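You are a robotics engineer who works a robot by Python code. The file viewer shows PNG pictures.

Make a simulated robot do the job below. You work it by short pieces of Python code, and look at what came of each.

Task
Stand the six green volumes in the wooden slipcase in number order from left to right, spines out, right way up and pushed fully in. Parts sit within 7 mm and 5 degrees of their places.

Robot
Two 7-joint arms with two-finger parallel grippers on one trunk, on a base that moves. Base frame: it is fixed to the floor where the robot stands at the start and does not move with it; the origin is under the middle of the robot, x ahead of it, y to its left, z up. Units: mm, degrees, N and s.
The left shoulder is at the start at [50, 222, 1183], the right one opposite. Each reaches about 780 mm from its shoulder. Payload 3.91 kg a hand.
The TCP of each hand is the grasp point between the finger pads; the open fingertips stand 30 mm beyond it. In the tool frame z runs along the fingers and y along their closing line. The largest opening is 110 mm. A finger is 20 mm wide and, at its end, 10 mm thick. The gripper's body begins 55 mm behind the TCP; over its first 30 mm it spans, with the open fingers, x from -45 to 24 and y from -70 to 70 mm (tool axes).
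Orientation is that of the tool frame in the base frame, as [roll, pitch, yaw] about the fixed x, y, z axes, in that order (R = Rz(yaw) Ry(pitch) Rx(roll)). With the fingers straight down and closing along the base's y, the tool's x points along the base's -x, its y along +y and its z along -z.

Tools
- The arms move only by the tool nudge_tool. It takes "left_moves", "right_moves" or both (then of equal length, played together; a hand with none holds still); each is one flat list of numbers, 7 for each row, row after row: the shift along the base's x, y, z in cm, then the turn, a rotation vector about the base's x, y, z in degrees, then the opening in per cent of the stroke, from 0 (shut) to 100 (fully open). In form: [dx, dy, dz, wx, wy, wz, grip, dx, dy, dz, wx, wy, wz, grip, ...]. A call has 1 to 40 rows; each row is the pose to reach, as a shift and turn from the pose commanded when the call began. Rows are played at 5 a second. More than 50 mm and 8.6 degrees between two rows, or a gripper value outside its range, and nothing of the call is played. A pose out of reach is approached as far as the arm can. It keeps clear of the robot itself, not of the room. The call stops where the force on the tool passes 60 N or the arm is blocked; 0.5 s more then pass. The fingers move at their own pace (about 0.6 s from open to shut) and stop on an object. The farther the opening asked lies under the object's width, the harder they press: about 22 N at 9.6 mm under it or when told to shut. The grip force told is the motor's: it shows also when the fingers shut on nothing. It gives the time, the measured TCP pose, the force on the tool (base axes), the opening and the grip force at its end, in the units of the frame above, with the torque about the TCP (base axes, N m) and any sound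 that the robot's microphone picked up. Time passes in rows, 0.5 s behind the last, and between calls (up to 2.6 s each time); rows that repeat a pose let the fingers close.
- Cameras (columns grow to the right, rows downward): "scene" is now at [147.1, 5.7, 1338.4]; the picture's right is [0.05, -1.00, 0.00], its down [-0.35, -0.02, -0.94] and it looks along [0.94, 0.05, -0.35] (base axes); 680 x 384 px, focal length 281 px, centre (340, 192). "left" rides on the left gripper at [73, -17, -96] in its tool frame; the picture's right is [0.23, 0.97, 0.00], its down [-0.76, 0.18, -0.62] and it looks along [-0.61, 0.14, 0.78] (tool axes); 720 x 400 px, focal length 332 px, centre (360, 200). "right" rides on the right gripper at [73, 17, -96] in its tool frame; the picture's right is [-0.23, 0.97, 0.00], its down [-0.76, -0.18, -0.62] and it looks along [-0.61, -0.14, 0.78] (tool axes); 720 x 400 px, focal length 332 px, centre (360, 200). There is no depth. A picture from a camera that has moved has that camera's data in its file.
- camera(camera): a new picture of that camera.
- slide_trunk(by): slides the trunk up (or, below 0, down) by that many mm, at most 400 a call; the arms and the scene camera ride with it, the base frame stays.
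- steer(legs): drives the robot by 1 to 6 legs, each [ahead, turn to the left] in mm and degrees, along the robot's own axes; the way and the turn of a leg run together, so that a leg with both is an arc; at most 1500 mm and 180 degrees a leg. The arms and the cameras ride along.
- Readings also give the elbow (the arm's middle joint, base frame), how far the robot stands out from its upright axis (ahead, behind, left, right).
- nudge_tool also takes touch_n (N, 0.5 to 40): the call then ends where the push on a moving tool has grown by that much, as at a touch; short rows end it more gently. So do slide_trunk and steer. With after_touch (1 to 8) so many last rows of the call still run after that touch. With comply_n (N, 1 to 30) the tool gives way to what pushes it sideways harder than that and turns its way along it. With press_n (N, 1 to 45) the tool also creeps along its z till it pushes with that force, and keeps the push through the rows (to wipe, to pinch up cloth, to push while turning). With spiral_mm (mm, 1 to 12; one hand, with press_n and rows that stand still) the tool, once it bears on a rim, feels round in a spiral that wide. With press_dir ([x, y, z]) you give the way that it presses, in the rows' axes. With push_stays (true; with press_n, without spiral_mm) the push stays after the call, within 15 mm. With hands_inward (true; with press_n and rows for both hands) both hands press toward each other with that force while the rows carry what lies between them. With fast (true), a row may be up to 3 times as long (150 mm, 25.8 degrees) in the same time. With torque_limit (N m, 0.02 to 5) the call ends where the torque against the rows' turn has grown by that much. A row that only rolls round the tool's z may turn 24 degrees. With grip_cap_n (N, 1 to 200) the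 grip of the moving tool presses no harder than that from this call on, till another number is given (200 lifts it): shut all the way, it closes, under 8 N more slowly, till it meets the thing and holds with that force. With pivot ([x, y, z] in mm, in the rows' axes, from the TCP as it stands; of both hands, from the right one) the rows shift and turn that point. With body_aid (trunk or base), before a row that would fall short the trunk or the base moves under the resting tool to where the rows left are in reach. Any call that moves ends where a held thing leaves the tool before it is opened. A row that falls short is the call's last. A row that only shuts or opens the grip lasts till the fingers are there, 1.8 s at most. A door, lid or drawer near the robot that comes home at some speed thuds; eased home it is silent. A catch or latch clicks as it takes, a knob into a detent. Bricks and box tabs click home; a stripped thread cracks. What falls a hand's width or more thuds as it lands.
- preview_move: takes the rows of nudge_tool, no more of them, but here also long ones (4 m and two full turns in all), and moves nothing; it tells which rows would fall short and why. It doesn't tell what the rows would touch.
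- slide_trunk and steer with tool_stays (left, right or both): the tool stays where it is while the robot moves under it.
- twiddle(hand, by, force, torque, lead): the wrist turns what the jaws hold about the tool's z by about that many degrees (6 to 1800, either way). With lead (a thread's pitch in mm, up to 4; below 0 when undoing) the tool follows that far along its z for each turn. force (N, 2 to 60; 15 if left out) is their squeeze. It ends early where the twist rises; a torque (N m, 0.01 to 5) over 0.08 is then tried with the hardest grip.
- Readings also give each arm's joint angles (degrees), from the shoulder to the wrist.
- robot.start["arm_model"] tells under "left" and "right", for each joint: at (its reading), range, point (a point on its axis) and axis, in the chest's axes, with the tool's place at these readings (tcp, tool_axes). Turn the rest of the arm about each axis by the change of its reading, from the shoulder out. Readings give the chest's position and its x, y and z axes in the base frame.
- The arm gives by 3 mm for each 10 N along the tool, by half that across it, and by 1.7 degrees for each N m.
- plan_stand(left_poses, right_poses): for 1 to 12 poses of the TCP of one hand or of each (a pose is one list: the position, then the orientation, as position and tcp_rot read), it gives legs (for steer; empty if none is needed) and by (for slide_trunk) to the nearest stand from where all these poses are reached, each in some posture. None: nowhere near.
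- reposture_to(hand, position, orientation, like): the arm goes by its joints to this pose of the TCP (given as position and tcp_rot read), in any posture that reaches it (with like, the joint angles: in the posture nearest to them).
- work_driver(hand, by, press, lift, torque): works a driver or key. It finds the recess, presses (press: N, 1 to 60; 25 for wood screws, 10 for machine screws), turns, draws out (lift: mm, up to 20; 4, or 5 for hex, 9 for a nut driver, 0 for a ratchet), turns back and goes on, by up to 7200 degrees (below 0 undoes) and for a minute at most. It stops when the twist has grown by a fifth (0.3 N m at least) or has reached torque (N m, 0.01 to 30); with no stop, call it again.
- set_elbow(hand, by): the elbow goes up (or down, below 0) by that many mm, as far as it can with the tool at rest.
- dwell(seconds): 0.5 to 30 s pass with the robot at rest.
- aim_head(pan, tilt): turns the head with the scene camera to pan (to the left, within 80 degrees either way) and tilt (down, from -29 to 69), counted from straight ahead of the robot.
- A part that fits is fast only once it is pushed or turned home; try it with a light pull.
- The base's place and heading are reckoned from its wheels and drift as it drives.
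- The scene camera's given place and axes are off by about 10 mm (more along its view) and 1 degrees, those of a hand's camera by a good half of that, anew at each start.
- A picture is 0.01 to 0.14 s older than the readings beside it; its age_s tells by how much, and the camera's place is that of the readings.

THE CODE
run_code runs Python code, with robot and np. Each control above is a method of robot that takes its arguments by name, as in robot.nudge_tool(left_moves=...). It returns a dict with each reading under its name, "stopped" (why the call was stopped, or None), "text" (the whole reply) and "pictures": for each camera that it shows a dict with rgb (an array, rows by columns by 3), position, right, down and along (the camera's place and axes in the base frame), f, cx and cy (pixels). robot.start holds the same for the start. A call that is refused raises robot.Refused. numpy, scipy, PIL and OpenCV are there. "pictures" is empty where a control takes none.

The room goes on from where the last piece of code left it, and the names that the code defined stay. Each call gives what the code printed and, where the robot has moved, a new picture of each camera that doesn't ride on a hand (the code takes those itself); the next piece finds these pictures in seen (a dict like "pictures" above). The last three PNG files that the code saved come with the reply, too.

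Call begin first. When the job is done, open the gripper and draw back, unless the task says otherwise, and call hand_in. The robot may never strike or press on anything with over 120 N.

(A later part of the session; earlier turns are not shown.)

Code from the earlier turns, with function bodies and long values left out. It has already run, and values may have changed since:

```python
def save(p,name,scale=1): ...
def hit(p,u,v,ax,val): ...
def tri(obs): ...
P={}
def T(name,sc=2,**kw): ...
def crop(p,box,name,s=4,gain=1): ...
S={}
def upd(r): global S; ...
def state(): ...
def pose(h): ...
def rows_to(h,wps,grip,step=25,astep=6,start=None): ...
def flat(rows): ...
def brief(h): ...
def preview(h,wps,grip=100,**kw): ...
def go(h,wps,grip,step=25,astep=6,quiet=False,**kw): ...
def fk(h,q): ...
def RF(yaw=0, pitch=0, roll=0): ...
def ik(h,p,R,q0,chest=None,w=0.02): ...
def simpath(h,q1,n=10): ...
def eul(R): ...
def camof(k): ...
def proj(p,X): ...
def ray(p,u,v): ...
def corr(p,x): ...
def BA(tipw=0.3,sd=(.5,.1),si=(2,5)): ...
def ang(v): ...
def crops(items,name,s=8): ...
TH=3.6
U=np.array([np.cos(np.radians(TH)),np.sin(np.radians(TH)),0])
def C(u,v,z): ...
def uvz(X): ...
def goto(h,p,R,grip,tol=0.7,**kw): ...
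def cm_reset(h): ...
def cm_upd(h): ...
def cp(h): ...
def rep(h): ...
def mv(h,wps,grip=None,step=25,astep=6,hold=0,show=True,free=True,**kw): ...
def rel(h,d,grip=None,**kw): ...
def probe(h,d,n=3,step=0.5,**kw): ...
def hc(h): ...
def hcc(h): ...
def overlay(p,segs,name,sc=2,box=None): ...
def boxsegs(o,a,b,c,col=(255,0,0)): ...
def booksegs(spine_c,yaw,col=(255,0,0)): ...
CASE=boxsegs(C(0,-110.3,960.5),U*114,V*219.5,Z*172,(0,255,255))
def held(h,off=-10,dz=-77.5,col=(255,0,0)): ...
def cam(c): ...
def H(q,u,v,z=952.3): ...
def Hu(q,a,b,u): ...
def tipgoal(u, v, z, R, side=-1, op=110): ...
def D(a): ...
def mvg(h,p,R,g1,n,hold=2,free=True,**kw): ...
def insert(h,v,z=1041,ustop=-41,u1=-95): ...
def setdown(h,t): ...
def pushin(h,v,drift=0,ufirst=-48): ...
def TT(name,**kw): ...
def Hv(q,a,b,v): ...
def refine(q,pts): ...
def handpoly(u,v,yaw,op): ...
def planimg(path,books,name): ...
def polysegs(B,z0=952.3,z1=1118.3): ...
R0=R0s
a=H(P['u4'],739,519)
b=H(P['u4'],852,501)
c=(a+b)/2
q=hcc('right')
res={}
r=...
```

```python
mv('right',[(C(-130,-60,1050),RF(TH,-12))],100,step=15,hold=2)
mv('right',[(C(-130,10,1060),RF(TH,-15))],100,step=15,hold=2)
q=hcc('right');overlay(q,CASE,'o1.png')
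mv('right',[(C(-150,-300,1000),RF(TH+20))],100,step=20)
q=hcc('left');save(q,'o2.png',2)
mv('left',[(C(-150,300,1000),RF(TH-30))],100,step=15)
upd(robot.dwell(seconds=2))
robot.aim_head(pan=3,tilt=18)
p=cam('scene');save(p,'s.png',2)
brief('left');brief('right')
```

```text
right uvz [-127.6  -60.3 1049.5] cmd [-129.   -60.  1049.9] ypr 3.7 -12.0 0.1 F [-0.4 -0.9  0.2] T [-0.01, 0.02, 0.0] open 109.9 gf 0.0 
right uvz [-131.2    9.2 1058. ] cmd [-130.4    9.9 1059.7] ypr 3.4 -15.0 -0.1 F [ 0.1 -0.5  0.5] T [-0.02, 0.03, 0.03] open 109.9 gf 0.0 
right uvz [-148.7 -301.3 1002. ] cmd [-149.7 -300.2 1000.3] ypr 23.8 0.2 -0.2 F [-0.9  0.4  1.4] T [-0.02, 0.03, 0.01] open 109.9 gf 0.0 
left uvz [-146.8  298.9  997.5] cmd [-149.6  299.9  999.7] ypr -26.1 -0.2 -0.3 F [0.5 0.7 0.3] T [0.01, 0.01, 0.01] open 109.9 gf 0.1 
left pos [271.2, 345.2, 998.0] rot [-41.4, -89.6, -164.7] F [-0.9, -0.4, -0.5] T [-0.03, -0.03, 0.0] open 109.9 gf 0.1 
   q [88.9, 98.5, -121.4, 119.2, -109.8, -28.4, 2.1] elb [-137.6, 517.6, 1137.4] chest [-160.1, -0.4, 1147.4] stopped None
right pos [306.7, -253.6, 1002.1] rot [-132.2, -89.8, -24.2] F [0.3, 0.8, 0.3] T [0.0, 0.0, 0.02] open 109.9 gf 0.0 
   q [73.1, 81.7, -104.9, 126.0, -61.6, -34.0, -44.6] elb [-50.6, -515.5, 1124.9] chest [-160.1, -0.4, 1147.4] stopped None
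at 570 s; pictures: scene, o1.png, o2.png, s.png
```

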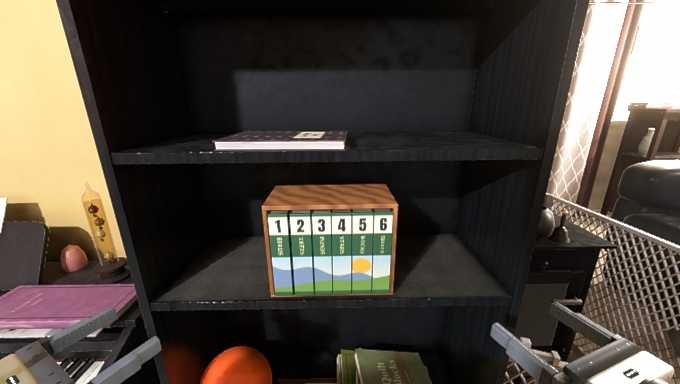

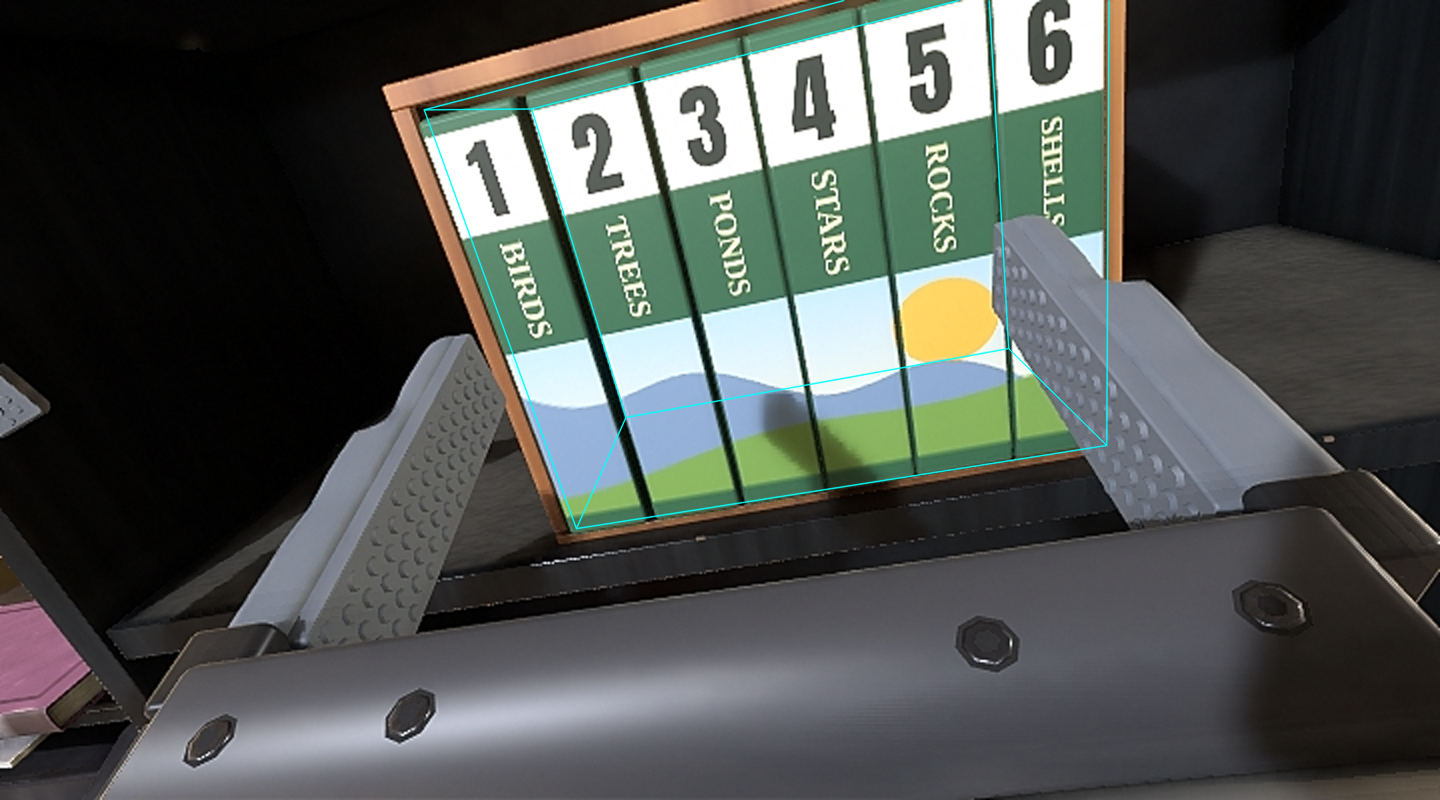

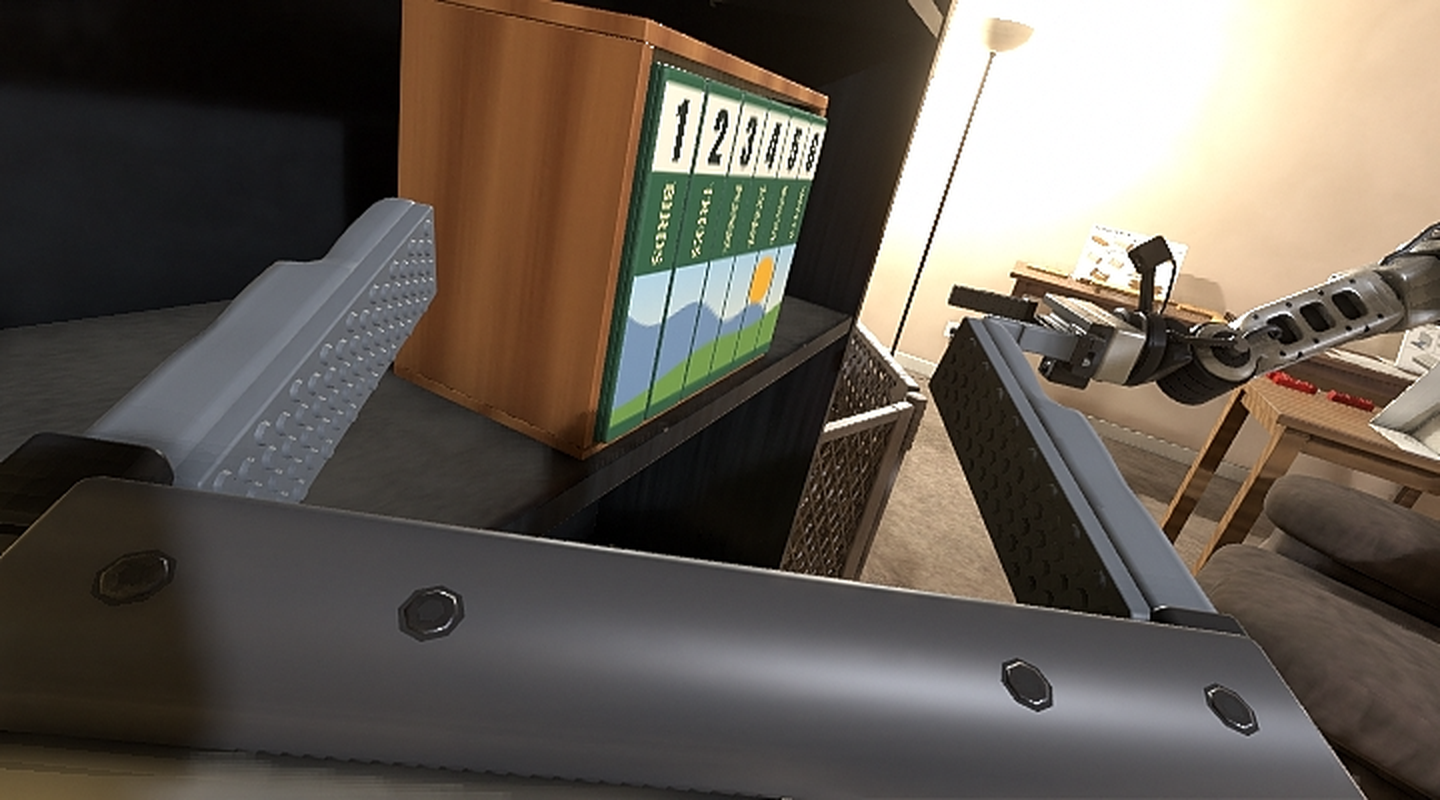

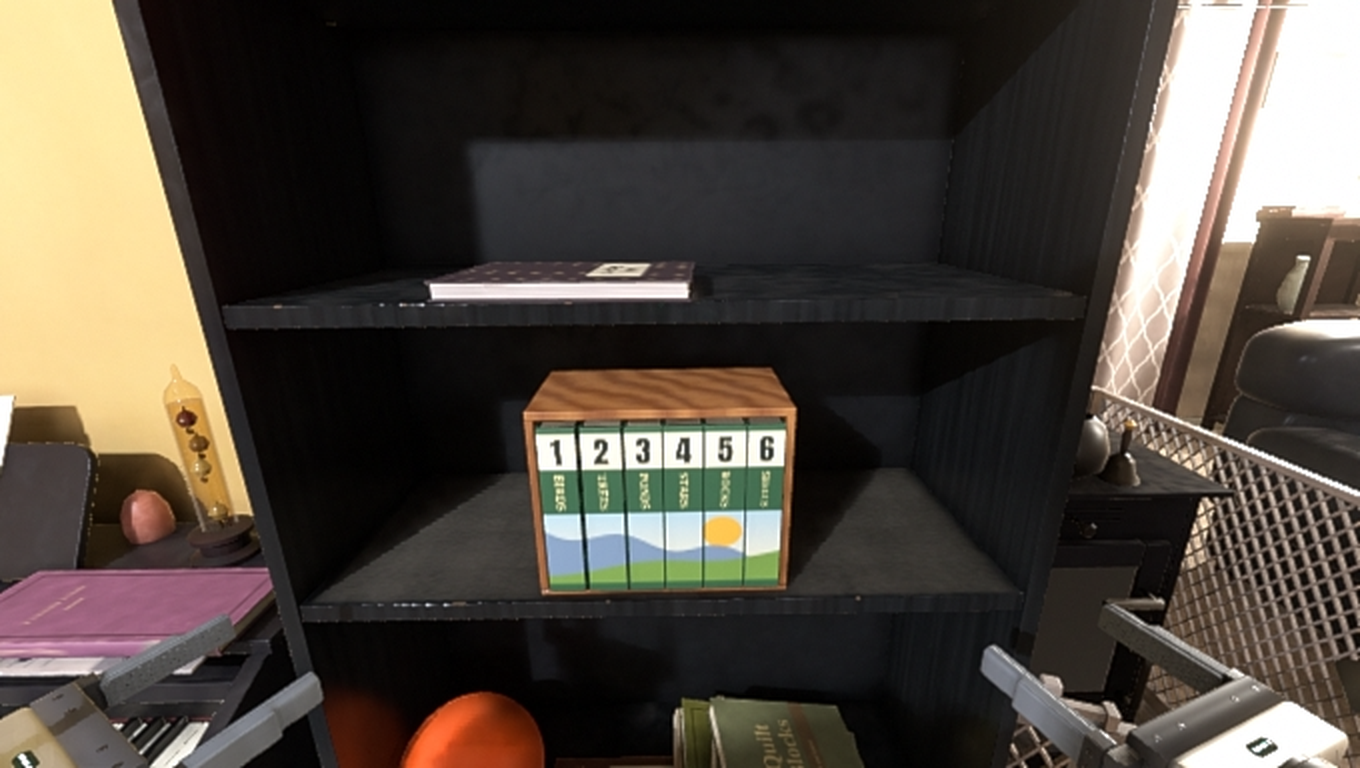

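Request:
hand_in()

```text
Handed in.
```

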